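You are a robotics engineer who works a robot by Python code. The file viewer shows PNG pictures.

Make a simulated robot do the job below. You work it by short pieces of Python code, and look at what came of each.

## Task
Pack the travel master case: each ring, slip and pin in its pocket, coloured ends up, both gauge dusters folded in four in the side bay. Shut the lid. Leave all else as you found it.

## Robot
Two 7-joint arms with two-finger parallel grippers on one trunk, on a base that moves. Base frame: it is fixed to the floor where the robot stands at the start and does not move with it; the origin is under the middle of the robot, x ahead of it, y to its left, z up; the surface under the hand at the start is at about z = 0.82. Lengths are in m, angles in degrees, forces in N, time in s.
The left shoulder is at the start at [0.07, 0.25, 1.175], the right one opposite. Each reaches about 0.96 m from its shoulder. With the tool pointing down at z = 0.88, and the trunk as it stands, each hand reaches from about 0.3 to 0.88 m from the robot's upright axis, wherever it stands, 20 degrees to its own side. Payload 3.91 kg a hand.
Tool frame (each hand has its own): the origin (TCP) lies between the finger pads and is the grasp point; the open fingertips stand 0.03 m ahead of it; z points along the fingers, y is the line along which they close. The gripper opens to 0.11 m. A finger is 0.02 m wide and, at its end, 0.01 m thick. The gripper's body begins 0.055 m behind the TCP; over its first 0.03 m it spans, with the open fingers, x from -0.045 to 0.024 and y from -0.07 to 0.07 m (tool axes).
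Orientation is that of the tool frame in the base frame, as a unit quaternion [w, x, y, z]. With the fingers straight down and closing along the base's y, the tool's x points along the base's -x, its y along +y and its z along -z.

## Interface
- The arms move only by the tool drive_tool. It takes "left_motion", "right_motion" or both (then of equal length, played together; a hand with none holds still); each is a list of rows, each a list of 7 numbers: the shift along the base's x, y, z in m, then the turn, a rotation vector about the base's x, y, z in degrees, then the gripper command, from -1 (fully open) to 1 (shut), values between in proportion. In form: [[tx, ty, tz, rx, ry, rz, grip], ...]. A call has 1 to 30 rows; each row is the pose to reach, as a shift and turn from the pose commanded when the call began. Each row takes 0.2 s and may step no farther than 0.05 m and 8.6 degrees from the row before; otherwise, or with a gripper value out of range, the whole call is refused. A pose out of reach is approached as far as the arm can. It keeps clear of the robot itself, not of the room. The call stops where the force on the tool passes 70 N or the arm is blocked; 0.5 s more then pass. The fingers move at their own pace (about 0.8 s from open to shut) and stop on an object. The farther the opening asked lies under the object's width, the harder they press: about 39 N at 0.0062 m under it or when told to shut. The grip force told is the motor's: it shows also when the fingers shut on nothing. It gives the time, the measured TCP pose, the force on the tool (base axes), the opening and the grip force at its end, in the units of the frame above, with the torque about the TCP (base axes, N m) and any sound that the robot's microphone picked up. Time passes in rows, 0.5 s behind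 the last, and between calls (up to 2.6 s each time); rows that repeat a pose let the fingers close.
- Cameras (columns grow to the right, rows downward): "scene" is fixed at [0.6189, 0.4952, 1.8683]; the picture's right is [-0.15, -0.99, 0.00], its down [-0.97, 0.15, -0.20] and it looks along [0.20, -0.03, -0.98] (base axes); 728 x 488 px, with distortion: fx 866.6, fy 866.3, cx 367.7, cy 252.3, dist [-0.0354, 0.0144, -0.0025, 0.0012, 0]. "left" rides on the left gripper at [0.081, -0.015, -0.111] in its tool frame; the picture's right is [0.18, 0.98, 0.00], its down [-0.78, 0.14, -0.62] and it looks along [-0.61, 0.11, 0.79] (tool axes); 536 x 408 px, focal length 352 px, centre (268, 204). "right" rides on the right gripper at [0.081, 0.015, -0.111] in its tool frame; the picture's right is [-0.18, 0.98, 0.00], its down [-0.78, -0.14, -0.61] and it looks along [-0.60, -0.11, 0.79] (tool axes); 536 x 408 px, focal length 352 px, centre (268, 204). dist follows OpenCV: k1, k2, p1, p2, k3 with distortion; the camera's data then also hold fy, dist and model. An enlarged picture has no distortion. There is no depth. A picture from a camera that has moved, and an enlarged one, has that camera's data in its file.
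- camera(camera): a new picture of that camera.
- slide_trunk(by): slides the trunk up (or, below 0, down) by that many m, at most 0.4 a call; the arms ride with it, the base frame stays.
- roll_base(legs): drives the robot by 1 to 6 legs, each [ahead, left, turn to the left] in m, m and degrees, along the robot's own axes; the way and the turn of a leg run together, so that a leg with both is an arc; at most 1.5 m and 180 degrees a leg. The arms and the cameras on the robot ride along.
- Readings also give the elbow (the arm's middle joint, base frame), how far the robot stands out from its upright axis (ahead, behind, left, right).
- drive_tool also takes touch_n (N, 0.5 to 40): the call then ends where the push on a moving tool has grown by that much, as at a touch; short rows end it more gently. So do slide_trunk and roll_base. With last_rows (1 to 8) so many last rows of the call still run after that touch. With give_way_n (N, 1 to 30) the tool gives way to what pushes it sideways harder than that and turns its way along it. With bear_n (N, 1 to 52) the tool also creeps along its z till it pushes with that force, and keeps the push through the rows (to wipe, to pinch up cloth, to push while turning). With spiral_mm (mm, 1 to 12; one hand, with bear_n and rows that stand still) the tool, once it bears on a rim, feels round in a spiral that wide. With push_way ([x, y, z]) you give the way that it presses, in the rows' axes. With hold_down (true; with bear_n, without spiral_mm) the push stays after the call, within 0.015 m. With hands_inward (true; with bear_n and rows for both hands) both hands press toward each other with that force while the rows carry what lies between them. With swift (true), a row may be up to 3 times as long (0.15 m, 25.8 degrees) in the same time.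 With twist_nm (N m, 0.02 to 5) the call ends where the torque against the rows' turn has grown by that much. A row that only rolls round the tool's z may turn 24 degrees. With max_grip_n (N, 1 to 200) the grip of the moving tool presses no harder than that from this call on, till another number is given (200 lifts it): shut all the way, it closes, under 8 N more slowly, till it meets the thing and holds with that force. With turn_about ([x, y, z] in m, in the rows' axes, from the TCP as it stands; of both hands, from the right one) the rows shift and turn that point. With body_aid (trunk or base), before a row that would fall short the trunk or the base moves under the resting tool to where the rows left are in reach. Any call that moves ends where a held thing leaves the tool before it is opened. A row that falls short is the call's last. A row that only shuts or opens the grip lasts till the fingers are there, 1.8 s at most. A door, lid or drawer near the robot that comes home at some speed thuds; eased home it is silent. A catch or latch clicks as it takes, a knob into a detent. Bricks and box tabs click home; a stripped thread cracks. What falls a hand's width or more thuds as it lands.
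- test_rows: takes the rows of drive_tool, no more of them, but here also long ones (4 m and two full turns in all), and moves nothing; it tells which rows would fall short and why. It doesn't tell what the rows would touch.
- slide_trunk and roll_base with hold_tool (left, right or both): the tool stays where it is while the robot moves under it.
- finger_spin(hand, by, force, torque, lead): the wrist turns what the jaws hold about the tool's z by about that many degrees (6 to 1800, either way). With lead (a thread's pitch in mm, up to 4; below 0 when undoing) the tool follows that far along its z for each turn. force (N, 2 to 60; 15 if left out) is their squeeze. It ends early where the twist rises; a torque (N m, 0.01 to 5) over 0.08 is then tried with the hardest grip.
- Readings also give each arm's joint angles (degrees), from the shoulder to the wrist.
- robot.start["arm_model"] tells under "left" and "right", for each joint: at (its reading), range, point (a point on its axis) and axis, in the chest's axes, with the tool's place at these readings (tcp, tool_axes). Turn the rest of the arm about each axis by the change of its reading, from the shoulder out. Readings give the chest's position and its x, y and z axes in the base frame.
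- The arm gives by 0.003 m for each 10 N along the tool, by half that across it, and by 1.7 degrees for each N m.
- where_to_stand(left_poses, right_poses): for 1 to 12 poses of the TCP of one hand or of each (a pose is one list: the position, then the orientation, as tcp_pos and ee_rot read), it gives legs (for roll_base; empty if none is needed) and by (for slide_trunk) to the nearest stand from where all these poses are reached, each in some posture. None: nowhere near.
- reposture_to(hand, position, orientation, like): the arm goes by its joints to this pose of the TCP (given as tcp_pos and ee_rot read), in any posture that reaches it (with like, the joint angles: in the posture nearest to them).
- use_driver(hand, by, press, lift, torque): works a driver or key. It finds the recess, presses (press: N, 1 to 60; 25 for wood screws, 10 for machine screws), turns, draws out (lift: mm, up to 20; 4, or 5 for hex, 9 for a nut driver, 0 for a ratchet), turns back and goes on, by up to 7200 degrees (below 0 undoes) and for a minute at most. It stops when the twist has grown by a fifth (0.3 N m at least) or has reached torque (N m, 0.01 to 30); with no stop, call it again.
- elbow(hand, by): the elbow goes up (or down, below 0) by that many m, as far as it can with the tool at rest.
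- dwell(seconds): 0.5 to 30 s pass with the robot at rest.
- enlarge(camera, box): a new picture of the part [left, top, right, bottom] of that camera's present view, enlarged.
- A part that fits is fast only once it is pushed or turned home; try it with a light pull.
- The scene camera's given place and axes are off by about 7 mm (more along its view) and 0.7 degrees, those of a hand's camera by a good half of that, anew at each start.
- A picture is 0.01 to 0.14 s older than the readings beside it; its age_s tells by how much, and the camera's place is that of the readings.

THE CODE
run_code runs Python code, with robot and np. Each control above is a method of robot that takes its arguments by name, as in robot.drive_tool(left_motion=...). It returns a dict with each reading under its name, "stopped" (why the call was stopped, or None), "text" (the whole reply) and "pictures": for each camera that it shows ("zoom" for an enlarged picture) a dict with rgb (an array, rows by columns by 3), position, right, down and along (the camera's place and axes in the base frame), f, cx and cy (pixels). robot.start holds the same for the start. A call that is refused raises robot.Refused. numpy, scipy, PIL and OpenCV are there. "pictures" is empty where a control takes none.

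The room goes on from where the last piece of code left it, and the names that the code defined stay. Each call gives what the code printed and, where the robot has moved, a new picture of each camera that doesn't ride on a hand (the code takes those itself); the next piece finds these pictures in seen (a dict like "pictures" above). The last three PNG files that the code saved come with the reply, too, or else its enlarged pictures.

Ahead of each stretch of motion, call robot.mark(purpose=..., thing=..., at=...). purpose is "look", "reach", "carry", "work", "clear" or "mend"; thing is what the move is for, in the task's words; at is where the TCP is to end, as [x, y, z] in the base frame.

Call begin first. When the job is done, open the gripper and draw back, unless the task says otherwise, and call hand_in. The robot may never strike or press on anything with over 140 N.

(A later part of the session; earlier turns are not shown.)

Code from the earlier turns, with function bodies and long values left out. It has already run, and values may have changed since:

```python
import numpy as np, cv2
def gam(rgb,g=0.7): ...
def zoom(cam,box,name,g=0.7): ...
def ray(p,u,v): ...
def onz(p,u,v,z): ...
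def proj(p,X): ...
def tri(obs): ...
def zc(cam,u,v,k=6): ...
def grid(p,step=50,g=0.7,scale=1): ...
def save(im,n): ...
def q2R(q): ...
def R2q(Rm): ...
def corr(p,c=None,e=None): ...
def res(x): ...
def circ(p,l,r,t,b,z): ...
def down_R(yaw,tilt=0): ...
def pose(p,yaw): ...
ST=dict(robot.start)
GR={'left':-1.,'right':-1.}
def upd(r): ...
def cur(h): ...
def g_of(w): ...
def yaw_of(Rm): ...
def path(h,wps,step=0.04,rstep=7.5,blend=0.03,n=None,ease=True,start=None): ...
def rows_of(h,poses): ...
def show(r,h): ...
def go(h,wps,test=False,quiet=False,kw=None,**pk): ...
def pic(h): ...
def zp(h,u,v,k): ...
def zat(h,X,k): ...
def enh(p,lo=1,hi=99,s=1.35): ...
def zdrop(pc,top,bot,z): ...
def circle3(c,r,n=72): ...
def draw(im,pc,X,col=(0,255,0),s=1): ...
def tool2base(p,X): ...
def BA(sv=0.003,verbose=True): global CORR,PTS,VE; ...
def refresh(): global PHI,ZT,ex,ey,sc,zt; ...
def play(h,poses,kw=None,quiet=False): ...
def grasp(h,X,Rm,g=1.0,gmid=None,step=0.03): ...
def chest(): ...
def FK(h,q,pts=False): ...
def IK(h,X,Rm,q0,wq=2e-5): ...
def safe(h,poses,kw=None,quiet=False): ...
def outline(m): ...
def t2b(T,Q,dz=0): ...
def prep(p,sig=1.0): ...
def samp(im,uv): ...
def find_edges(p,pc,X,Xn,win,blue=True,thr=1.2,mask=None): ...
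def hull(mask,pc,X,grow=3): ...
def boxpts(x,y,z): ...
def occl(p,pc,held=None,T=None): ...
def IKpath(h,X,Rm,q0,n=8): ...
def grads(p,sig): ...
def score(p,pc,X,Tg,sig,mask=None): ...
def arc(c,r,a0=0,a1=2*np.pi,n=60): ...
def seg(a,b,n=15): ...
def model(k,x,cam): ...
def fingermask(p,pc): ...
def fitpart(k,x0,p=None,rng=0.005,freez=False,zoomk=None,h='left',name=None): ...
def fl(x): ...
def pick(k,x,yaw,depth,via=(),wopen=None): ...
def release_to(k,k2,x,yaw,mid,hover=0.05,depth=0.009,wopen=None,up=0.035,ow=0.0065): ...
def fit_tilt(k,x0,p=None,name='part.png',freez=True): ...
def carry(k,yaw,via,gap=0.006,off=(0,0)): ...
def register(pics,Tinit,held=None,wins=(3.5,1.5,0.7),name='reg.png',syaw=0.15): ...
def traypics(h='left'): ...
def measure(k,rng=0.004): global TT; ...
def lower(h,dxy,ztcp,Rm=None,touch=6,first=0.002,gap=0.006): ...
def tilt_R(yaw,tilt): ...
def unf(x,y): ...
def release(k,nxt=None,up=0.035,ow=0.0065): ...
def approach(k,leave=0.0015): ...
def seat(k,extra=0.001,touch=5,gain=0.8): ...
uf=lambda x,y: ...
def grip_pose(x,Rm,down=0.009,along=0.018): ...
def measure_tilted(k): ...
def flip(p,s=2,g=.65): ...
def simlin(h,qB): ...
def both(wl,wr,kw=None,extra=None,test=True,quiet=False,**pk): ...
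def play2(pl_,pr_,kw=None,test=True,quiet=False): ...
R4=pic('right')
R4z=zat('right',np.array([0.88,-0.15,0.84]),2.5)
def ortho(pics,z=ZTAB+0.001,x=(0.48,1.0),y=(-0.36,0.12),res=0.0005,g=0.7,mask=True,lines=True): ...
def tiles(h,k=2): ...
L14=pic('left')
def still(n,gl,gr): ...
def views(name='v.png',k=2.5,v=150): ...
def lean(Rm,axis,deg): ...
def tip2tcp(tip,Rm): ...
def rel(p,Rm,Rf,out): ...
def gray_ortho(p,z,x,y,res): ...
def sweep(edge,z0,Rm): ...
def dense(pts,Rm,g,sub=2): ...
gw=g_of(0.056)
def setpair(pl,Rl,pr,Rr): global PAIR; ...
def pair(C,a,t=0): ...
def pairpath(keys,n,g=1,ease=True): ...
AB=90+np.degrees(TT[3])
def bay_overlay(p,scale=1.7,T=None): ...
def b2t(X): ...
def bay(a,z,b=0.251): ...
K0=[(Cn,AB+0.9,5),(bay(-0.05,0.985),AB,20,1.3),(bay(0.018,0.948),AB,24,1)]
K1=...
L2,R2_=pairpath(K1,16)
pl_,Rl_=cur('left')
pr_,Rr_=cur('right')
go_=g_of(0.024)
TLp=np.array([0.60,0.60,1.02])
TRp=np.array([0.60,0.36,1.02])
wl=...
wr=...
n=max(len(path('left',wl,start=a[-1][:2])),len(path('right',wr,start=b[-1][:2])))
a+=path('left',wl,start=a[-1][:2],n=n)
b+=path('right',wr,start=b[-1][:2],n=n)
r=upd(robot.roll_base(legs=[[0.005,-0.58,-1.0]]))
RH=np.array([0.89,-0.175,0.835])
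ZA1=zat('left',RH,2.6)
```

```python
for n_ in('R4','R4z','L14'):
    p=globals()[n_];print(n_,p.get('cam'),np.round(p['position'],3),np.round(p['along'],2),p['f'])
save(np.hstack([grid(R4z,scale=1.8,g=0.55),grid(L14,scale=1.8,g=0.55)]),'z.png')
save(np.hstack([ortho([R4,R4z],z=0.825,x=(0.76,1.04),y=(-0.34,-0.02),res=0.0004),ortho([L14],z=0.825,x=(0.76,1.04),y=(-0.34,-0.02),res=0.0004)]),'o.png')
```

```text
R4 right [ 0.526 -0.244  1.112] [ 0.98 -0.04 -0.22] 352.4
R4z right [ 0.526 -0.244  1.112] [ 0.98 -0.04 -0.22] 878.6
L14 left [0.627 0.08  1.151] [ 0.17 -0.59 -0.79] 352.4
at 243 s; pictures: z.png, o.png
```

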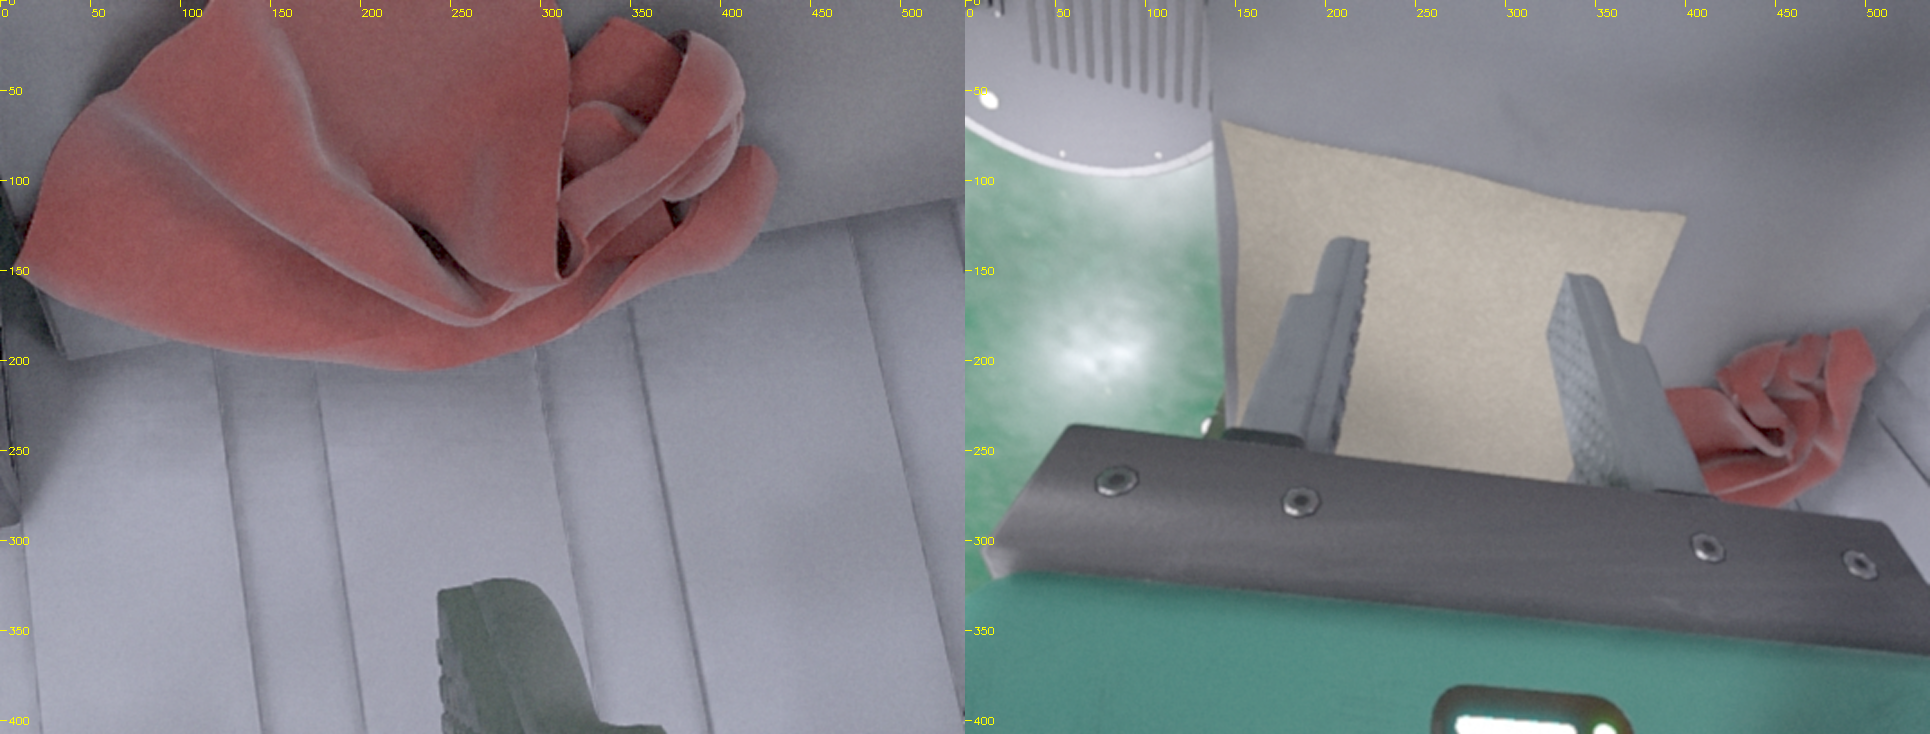

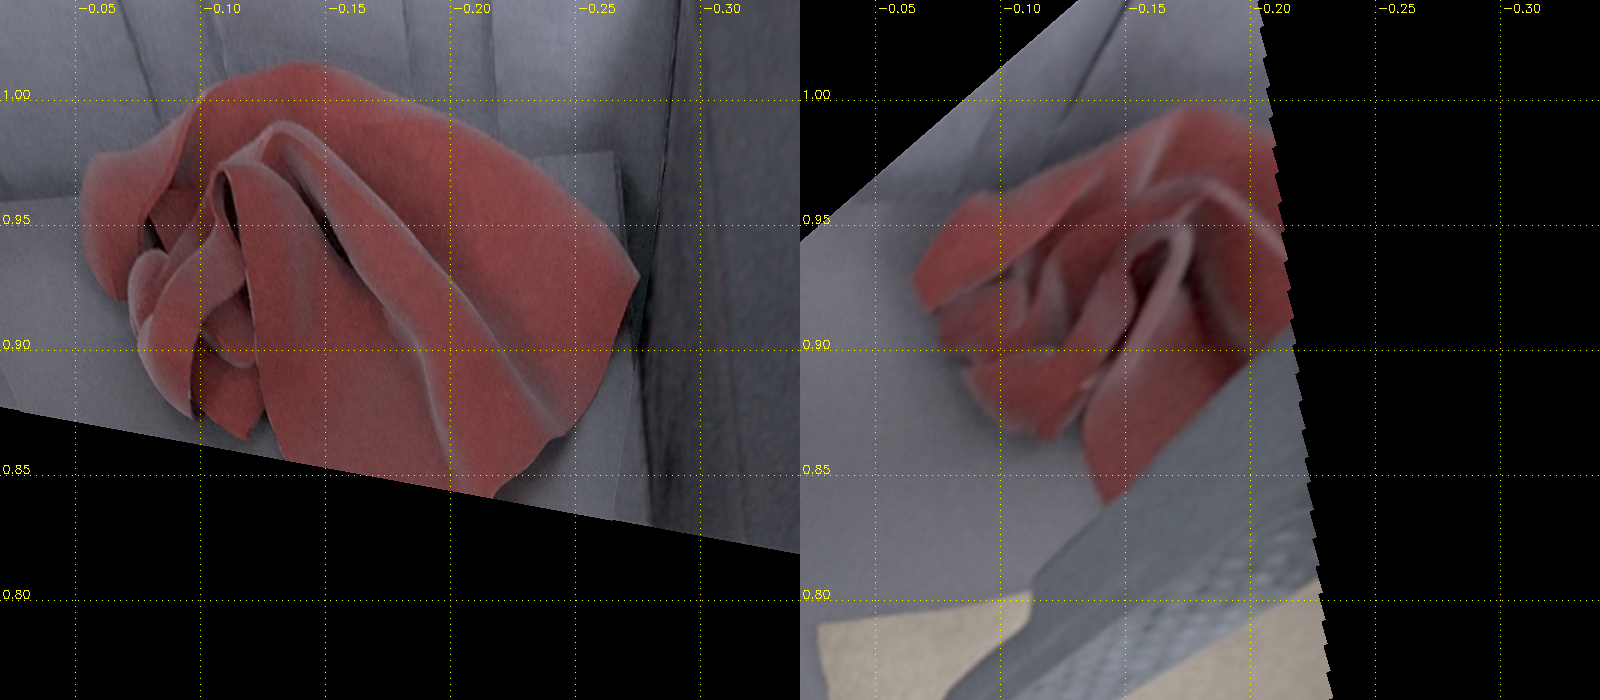

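```python
RA=down_R(-70);PA=np.array([0.841,-0.156,0.853])
robot.mark(purpose='reach',thing='red gauge duster (near corner)',at=fl(PA))
wl=[(np.array([0.78,-0.11,0.985]),down_R(-72),gw),(PA+[-0.004,0.003,0.07],RA,gw)]
r=safe('left',path('left',wl))
pl=tiles('left');HA=pl
save(grid(pl[0],scale=2.2,g=0.55),'z.png')
save(ortho(pl,z=0.8225,x=(0.74,1.02),y=(-0.34,-0.02),res=0.0003,g=0.55),'o.png')
```

```text
left pos [ 0.8372 -0.1545  0.9228] yaw -70.0 z [-0.002  0.004 -1.   ] F [-0.2, 0.1, 0.3] T [-0.01, -0.03, 0.0] w 0.0568 gf 0.1 q [89.7, 7.3, -89.4, 68.0, 89.2, -90.6, -9.1]
  > left joints allow a turn about the tool's z of: [160.0, -180.0]
at 246 s; pictures: scene, z.png, o.png
```

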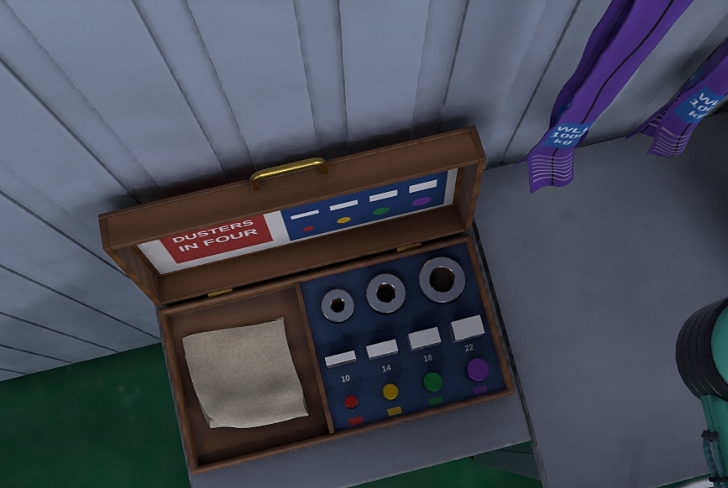

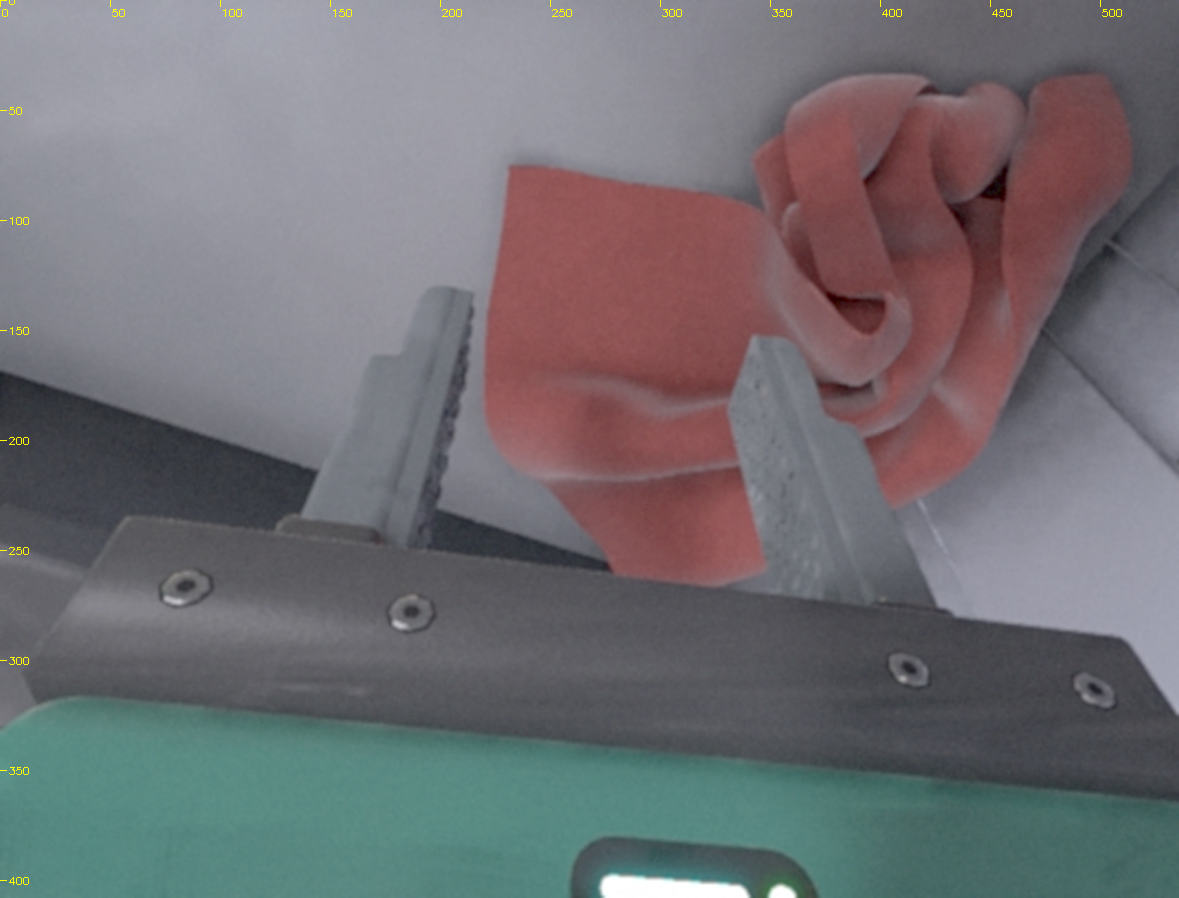

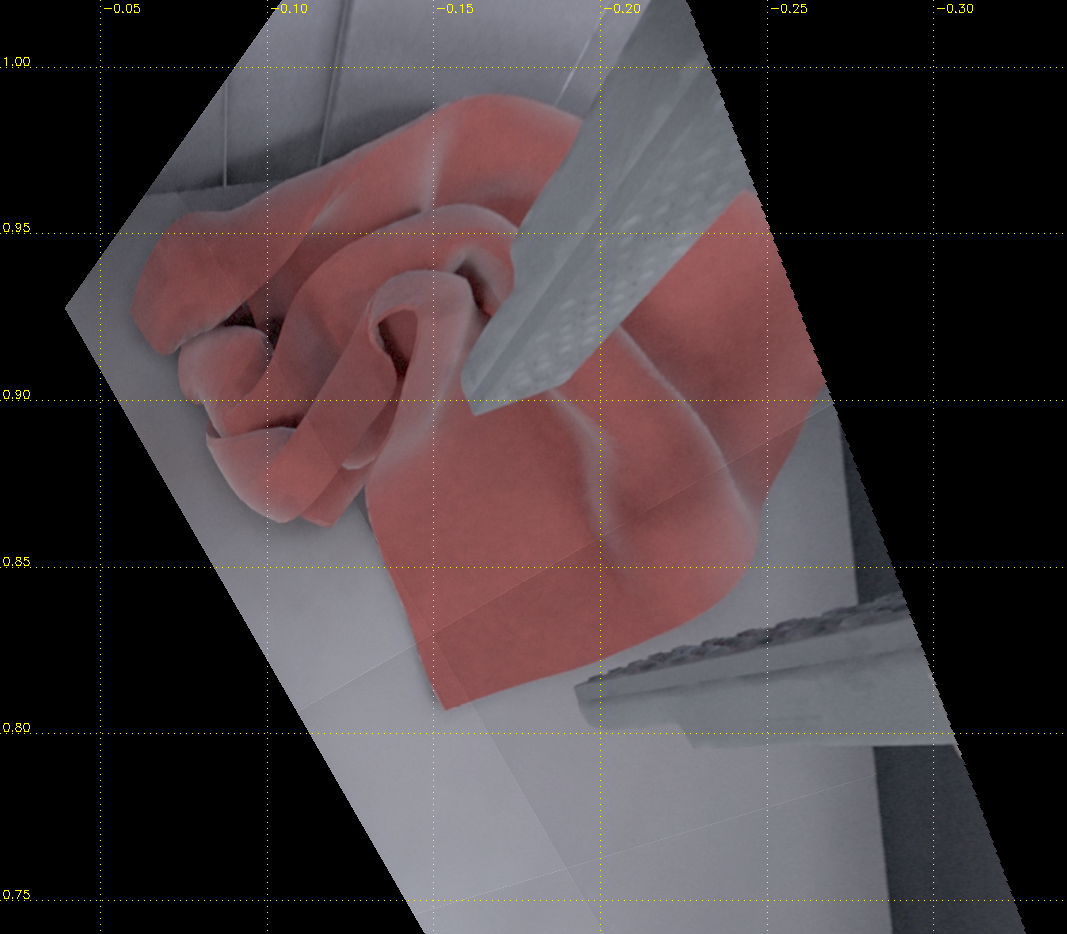

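```python
A0=np.array([0.807,-0.1537]);e1=np.array([np.cos(np.radians(21)),np.sin(np.radians(21))]);e2=np.array([np.cos(np.radians(-71)),np.sin(np.radians(-71))])
PA=np.r_[A0+0.0335*e1+0.014*e2,0.851];print(PA)
robot.mark(purpose='reach',thing='red gauge duster (near corner)',at=fl(PA))
r=play('left',[(np.r_[PA[:2],0.905],RA,gw),(np.r_[PA[:2],0.885],RA,gw),(np.r_[PA[:2],0.868],RA,gw),(np.r_[PA[:2],0.857],RA,gw),(PA,RA,gw)],kw=dict(touch_n=4))
save(np.hstack([grid(pic('left'),scale=1.7,g=0.55),grid(zp('left',290,140,2.2),scale=1.7,g=0.55)]),'z.png')
```

```text
[ 0.8428 -0.1549  0.851 ]
left pos [ 0.8426 -0.1546  0.8528] yaw -70.0 z [ 0.003 -0.002 -1.   ] F [0.1, 0.2, 0.9] T [0.01, -0.01, 0.0] w 0.0539 gf 0.0 q [84.6, 6.7, -92.0, 65.8, 85.8, -85.0, -10.4]
STOPPED: stopped in row 5 (left hand): the force on the tool changed by as much as was asked; the commanded pose now lies on the row's line, as far along as the tool got
  > left joints allow a turn about the tool's z of: [160.0, -180.0]
  > stopped in row 5 (left hand): the force on the tool changed by as much as was asked; the commanded pose now lies on the row's line, as far along as the tool got
at 249 s; pictures: scene, z.png
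```

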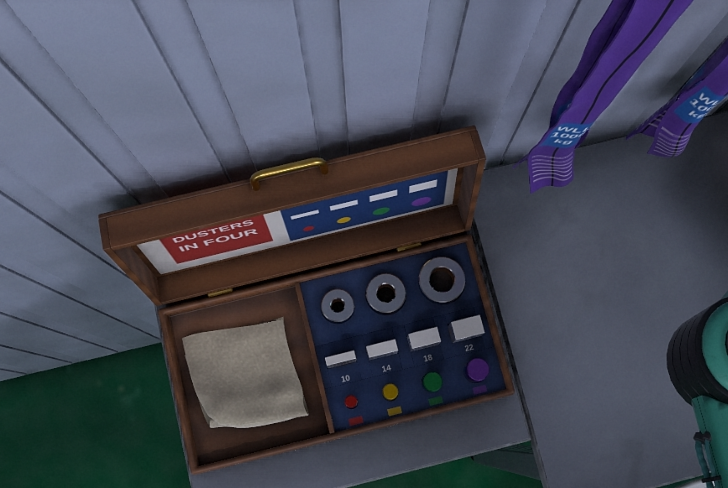

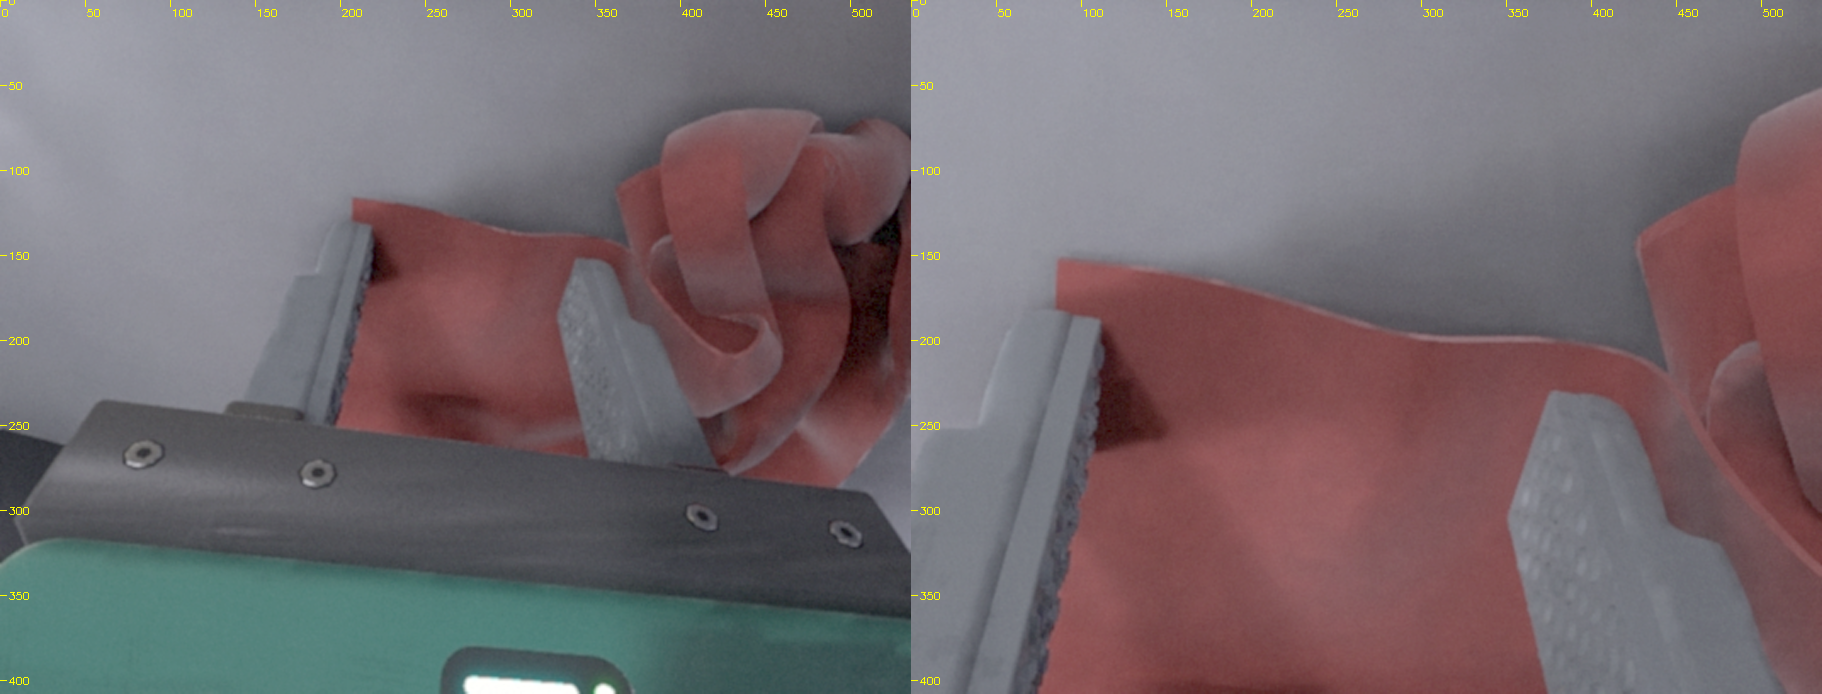

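```python
robot.mark(purpose='work',thing='red gauge duster (pinch the near corner)',at=fl(cur('left')[0]))
p0,R0=cur('left')
r=play('left',[(p0,R0,gw)]*2+[(p0,R0,1)]*2,kw=dict(bear_n=8))
save(np.hstack([grid(pic('left'),scale=1.7,g=0.55),grid(zp('left',290,140,2.2),scale=1.7,g=0.55)]),'z.png')
```

```text
left pos [ 0.8428 -0.1545  0.8524] yaw -70.0 z [-0.001 -0.002 -1.   ] F [-0.6, 0.0, 8.3] T [0.03, 0.01, -0.01] w 0.0027 gf 29.2 q [84.3, 6.5, -91.8, 65.2, 85.8, -85.3, -10.8]
  > left joints allow a turn about the tool's z of: [160.0, -180.0]
at 252 s; pictures: scene, z.png
```

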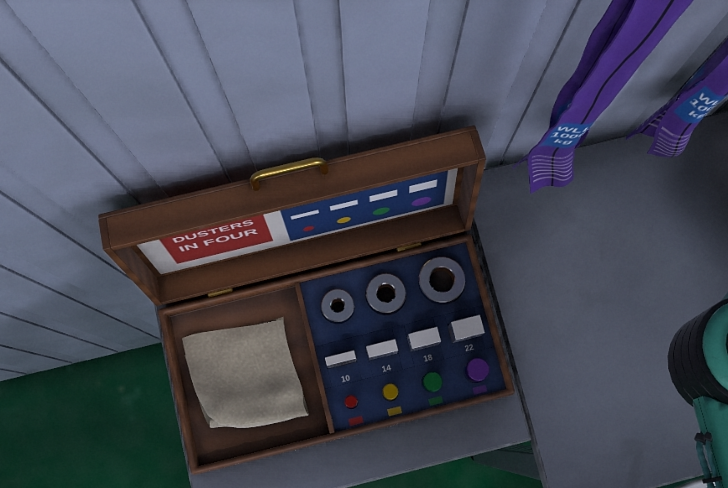

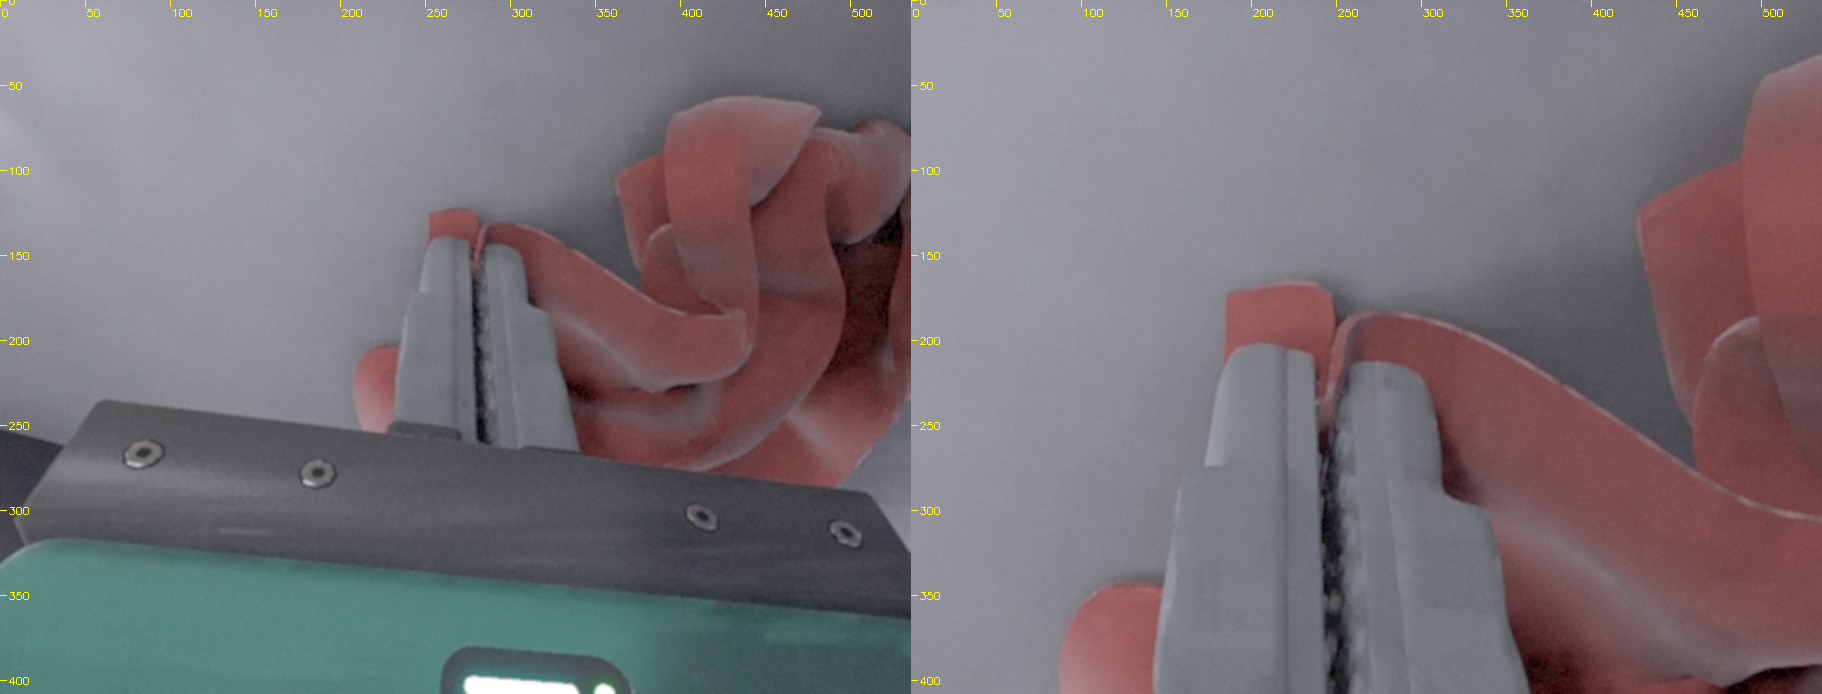

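```python
p0,R0=cur('left')
PA2=np.array([0.662,-0.029,0.868]);RA2=down_R(-48)
robot.mark(purpose='work',thing='red gauge duster (draw it out by a corner)',at=fl(PA2))
wl=[(p0+[-0.012,0.008,0.014],R0,1,0.015),(PA2,RA2,1,0.02)]
wr=[(np.array([0.68,-0.27,1.02]),down_R(112),gw),(np.array([0.80,-0.235,0.985]),down_R(130),gw)]
r=both(wl,wr)
pl=tiles('left');pr=tiles('right')
save(np.hstack([grid(pl[0],scale=1.7,g=0.55),grid(pr[0],scale=1.7,g=0.55)]),'z.png')
save(np.hstack([ortho(q,z=0.8235,x=(0.6,1.0),y=(-0.3,0.08),res=0.0004,g=0.55) for q in(pl,pr)]),'o.png')
```

```text
left pos [ 0.6618 -0.0291  0.8641] yaw -47.9 z [ 0.001  0.006 -1.   ] F [0.2, -0.1, 0.0] T [0.01, 0.01, -0.03] w 0.0027 gf 29.0 q [83.9, 33.4, -92.2, 113.9, 82.7, -87.2, 33.3]
right pos [ 0.8001 -0.234   0.9848] yaw 129.8 z [-0.001 -0.002 -1.   ] F [-0.1, 0.3, -0.1] T [-0.06, -0.03, 0.0] w 0.0552 gf 0.1 q [103.9, 27.5, -101.1, 88.1, 102.2, -86.0, -71.1]
  > left joints allow a turn about the tool's z of: [200.0, -140.0]
  > right joints allow a turn about the tool's z of: [260.0, -100.0]
at 256 s; pictures: scene, z.png, o.png
```

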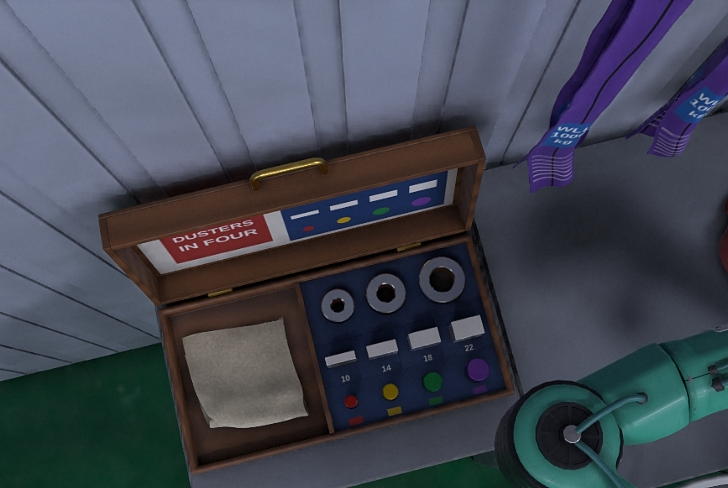

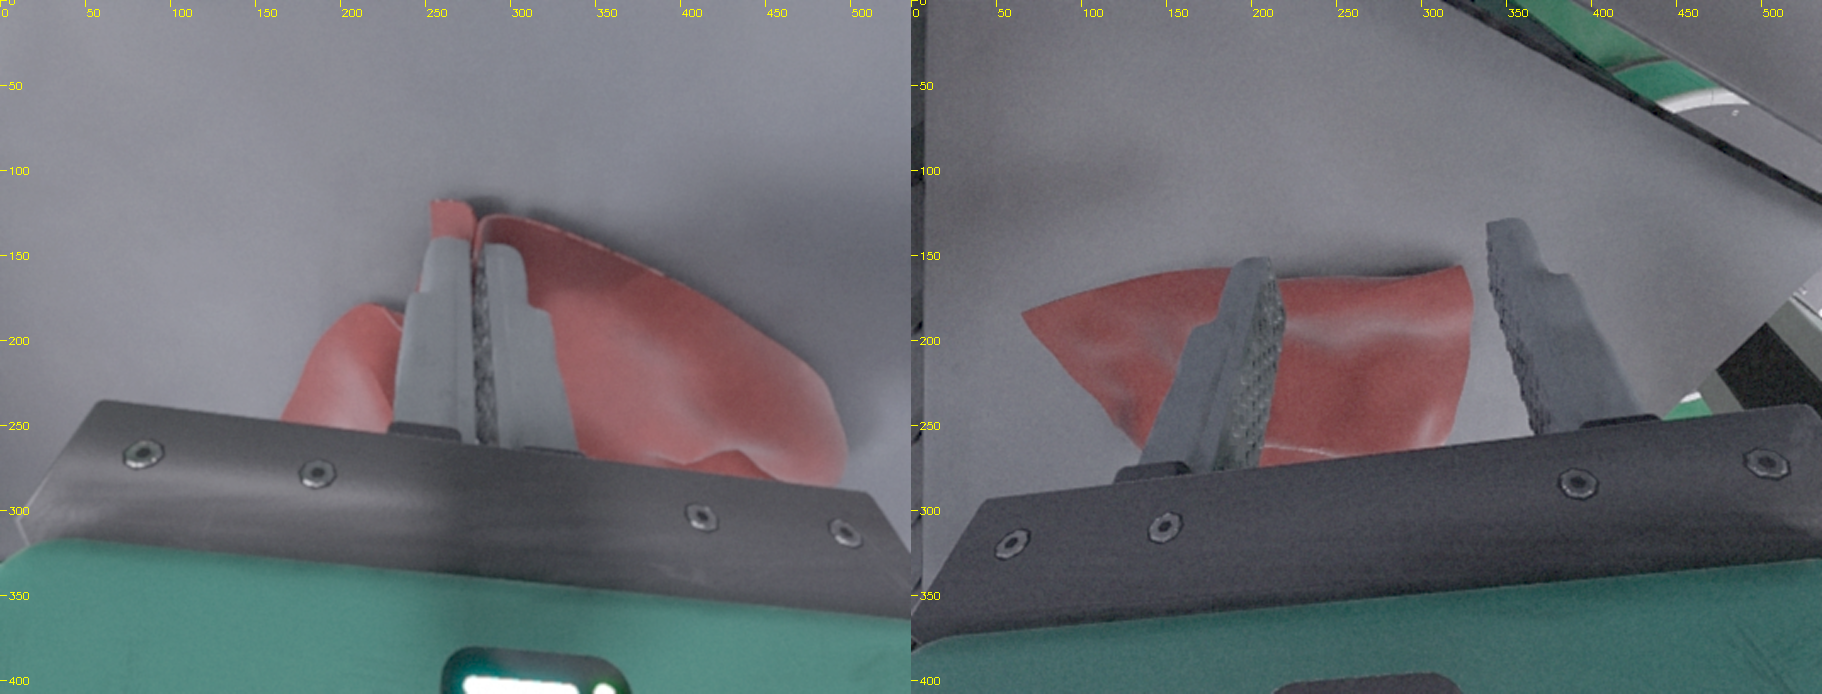

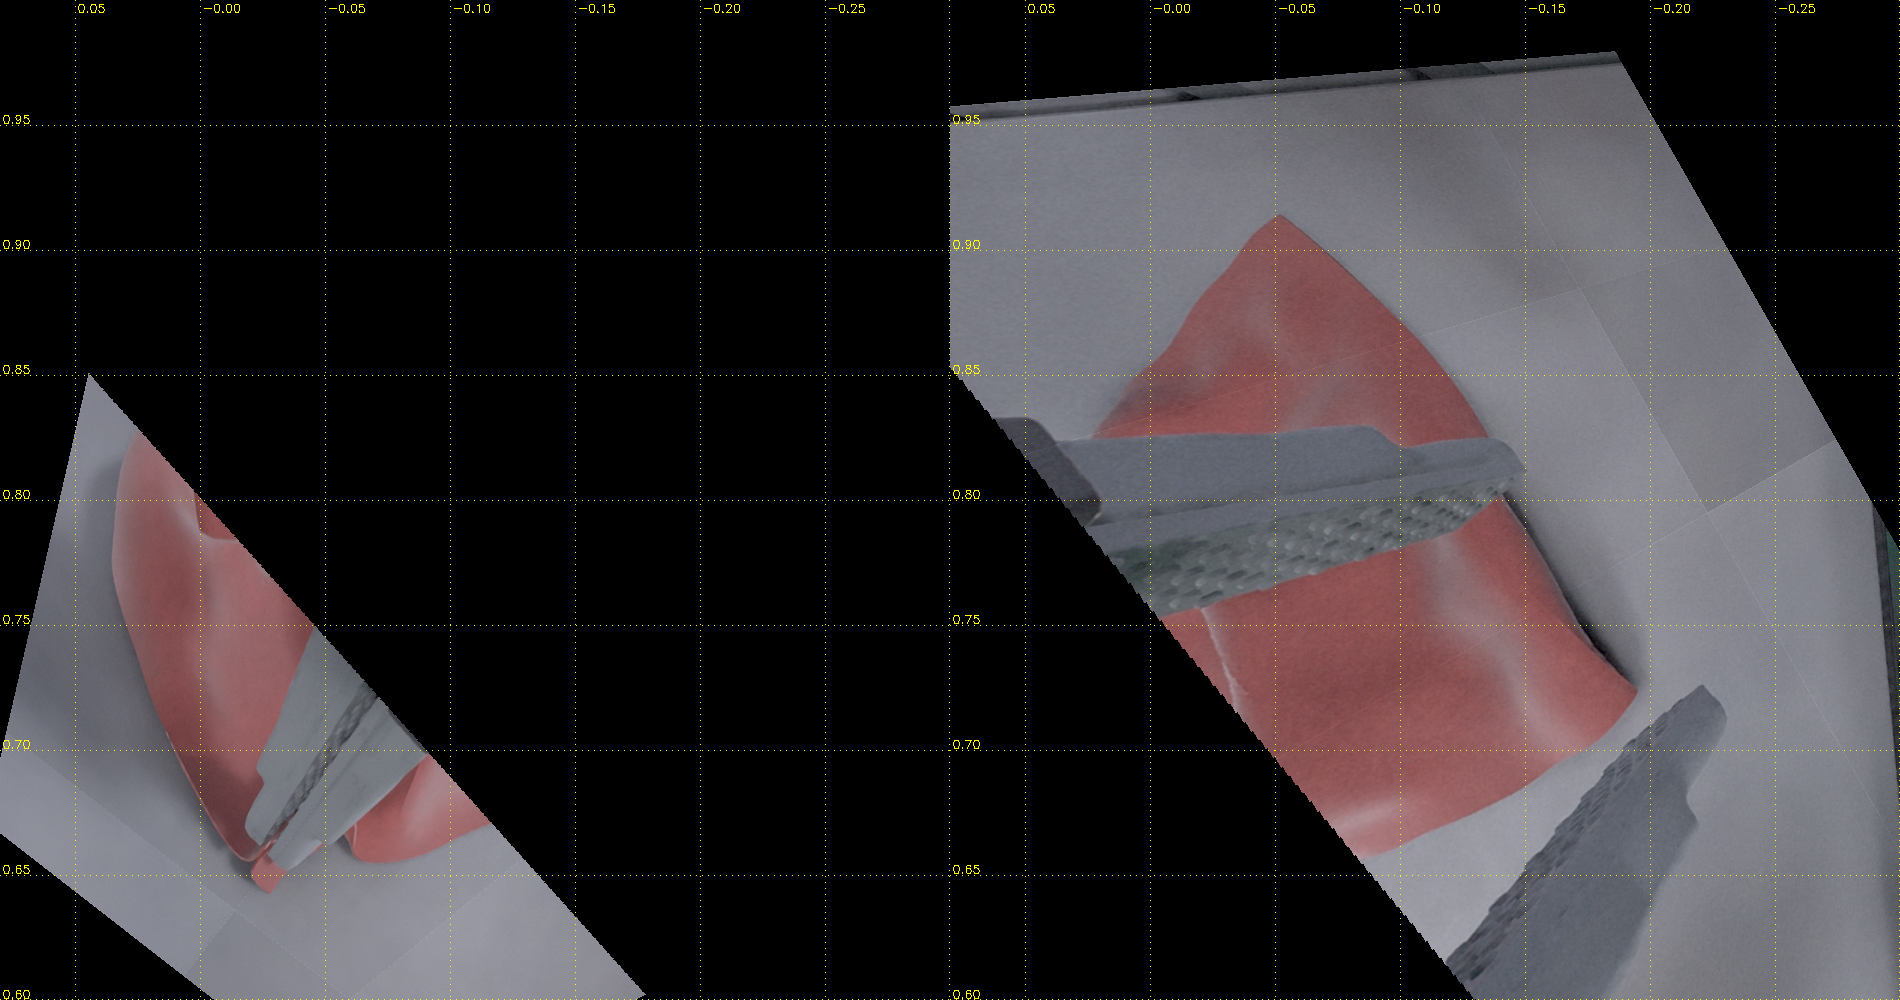

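```python
HB0=pr
B0=np.array([0.724,-0.194]);ev=lambda a:np.array([np.cos(np.radians(a)),np.sin(np.radians(a))])
PB=np.r_[B0+0.0335*ev(35)+0.014*ev(127),0.8545];RB=down_R(126);print(PB)
robot.mark(purpose='reach',thing='red gauge duster (second corner)',at=fl(PB))
r=safe('right',path('right',[(PB+[0.003,-0.008,0.06],RB,gw)]))
pr=tiles('right');HB1=pr
save(np.hstack([grid(pic('left'),scale=1.7,g=0.55),grid(pr[0],scale=1.7,g=0.55)]),'z.png')
save(np.hstack([ortho(q,z=0.8235,x=(0.62,0.9),y=(-0.25,0.0),res=0.0003,g=0.55) for q in(HB0,pr)]),'o.png')
```

```text
[ 0.743  -0.1636  0.8545]
right pos [ 0.7464 -0.1715  0.9142] yaw 126.5 z [-0.001 -0.002 -1.   ] F [0.1, 0.3, 0.0] T [-0.05, 0.0, 0.01] w 0.0552 gf 0.0 q [99.6, 22.8, -103.8, 95.8, 97.8, -79.3, -55.6]
  > right joints allow a turn about the tool's z of: [230.0, -110.0]
at 258 s; pictures: scene, z.png, o.png
```

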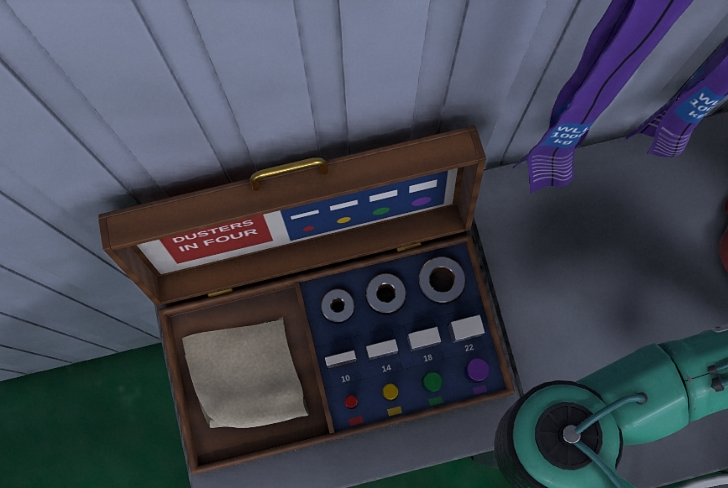

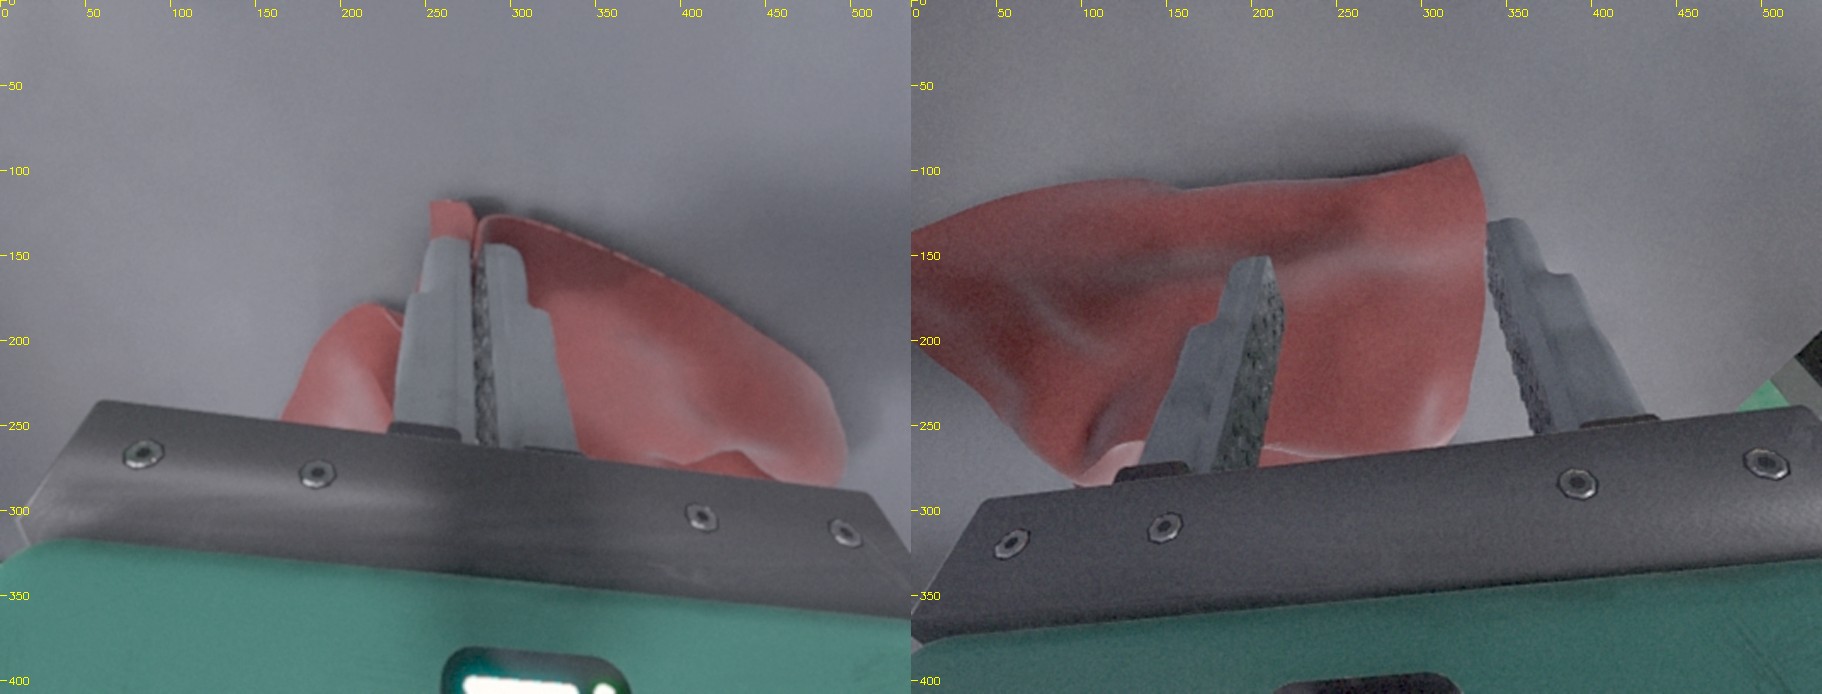

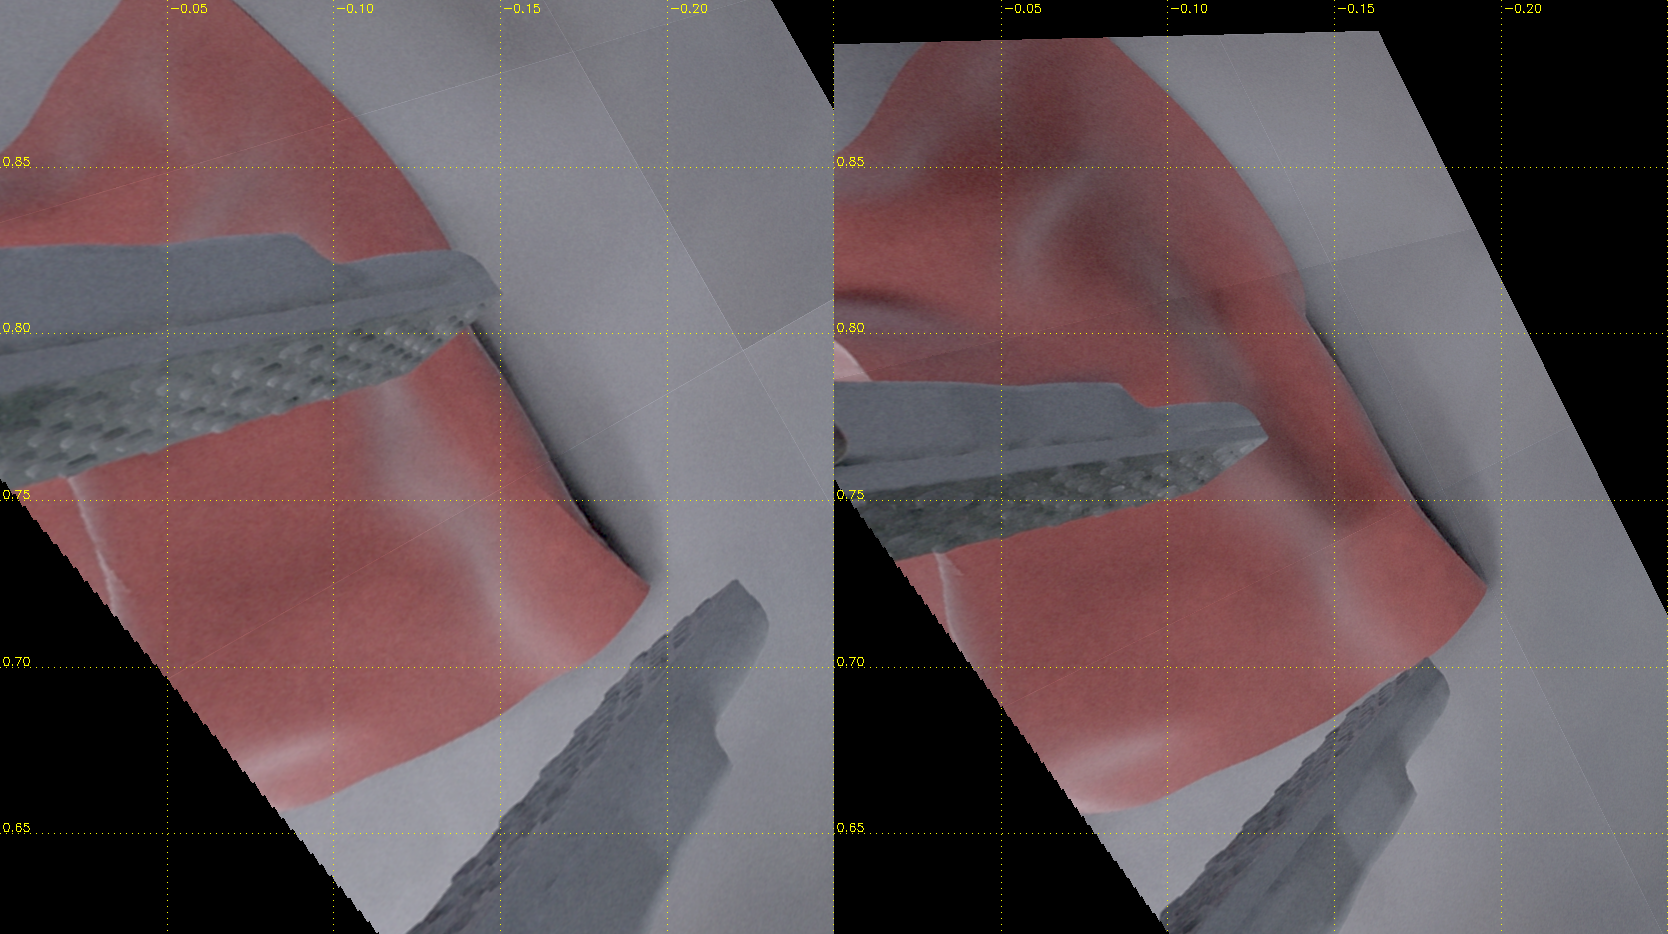

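```python
za=zat('right',[0.738,-0.178,0.825],4.5);zb=zat('right',[0.80,-0.14,0.825],4.5)
save(np.hstack([grid(zb,scale=1.75,g=0.5),grid(za,scale=1.75,g=0.5)]),'z.png')
print(tri([(corr(HB0[0]),325,156.5),(corr(HB1[0]),326.5,90.5)]),tri([(corr(HB0[0]),65,184),(corr(HB0[0]),65,184.1)])[1])
```

```text
(array([ 0.7251, -0.1977,  0.8298]), [np.float64(6.017805756885241e-05), np.float64(6.017805756894355e-05)]) [np.float64(5.378992038671472e-13), np.float64(5.380623220614578e-13)]
at 258 s; pictures: z.png
```

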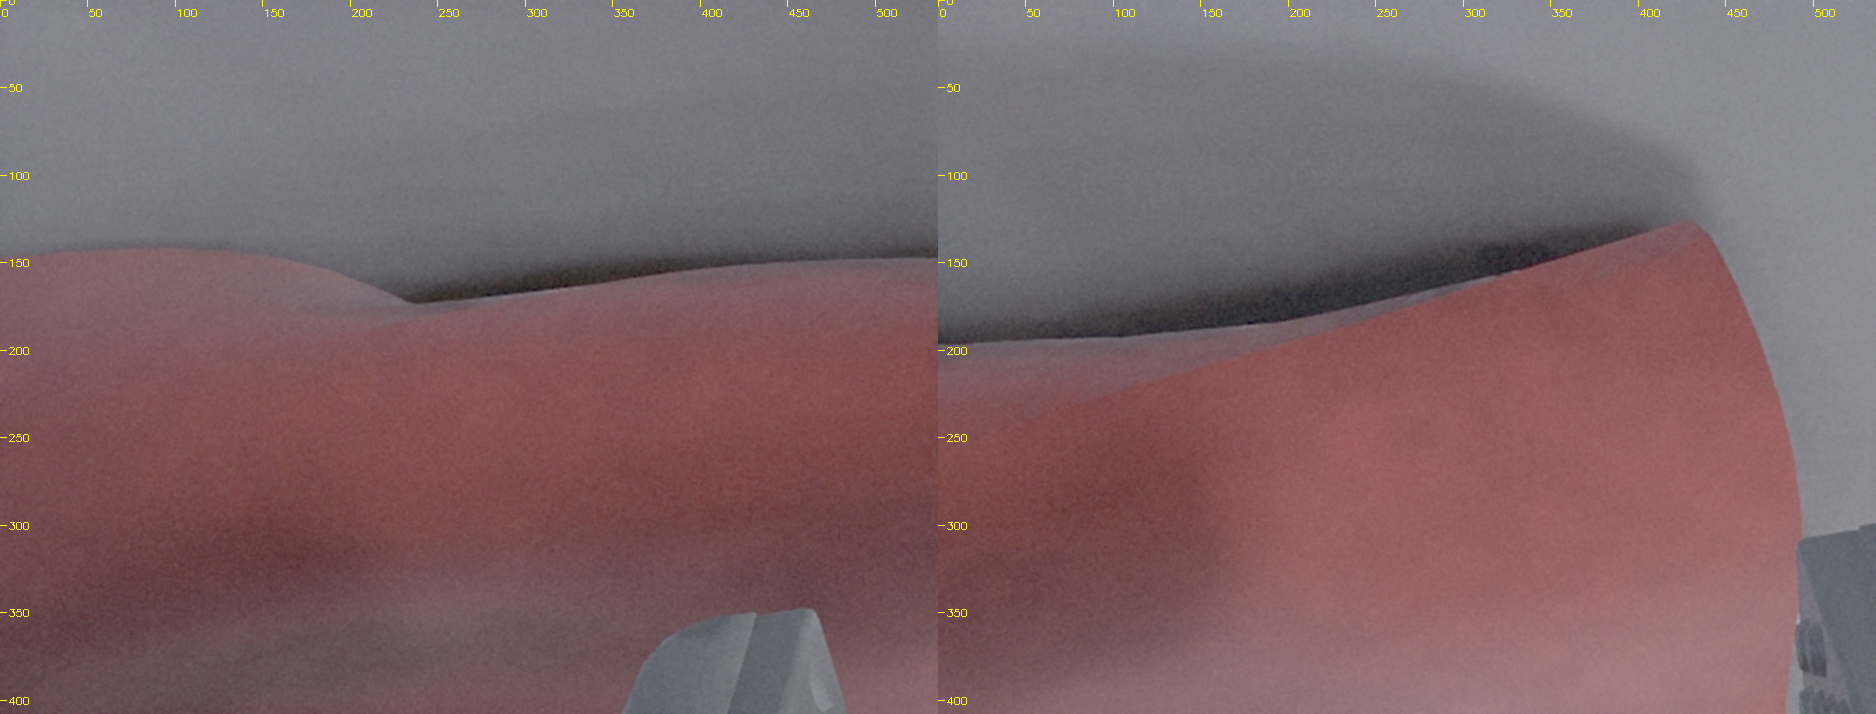

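```python
PB=np.array([0.7458,-0.1712,0.858]);RB=down_R(125)
robot.mark(purpose='reach',thing='red gauge duster (second corner)',at=fl(PB))
r=play('right',path('right',[(PB,RB,gw)],step=0.018))
z0=grid(pic('right'),scale=1.7,g=0.55)
save(np.hstack([z0,grid(zp('right',270,140,2.2),scale=1.7,g=0.55)]),'z.png')
```

```text
right pos [ 0.7455 -0.1718  0.8586] yaw 125.0 z [ 0.003  0.005 -1.   ] F [0.1, 0.4, 0.0] T [-0.07, 0.01, 0.01] w 0.0552 gf 0.0 q [95.7, 22.3, -106.9, 95.5, 93.7, -74.4, -53.3]
  > right joints allow a turn about the tool's z of: [240.0, -110.0]
at 259 s; pictures: scene, z.png
```

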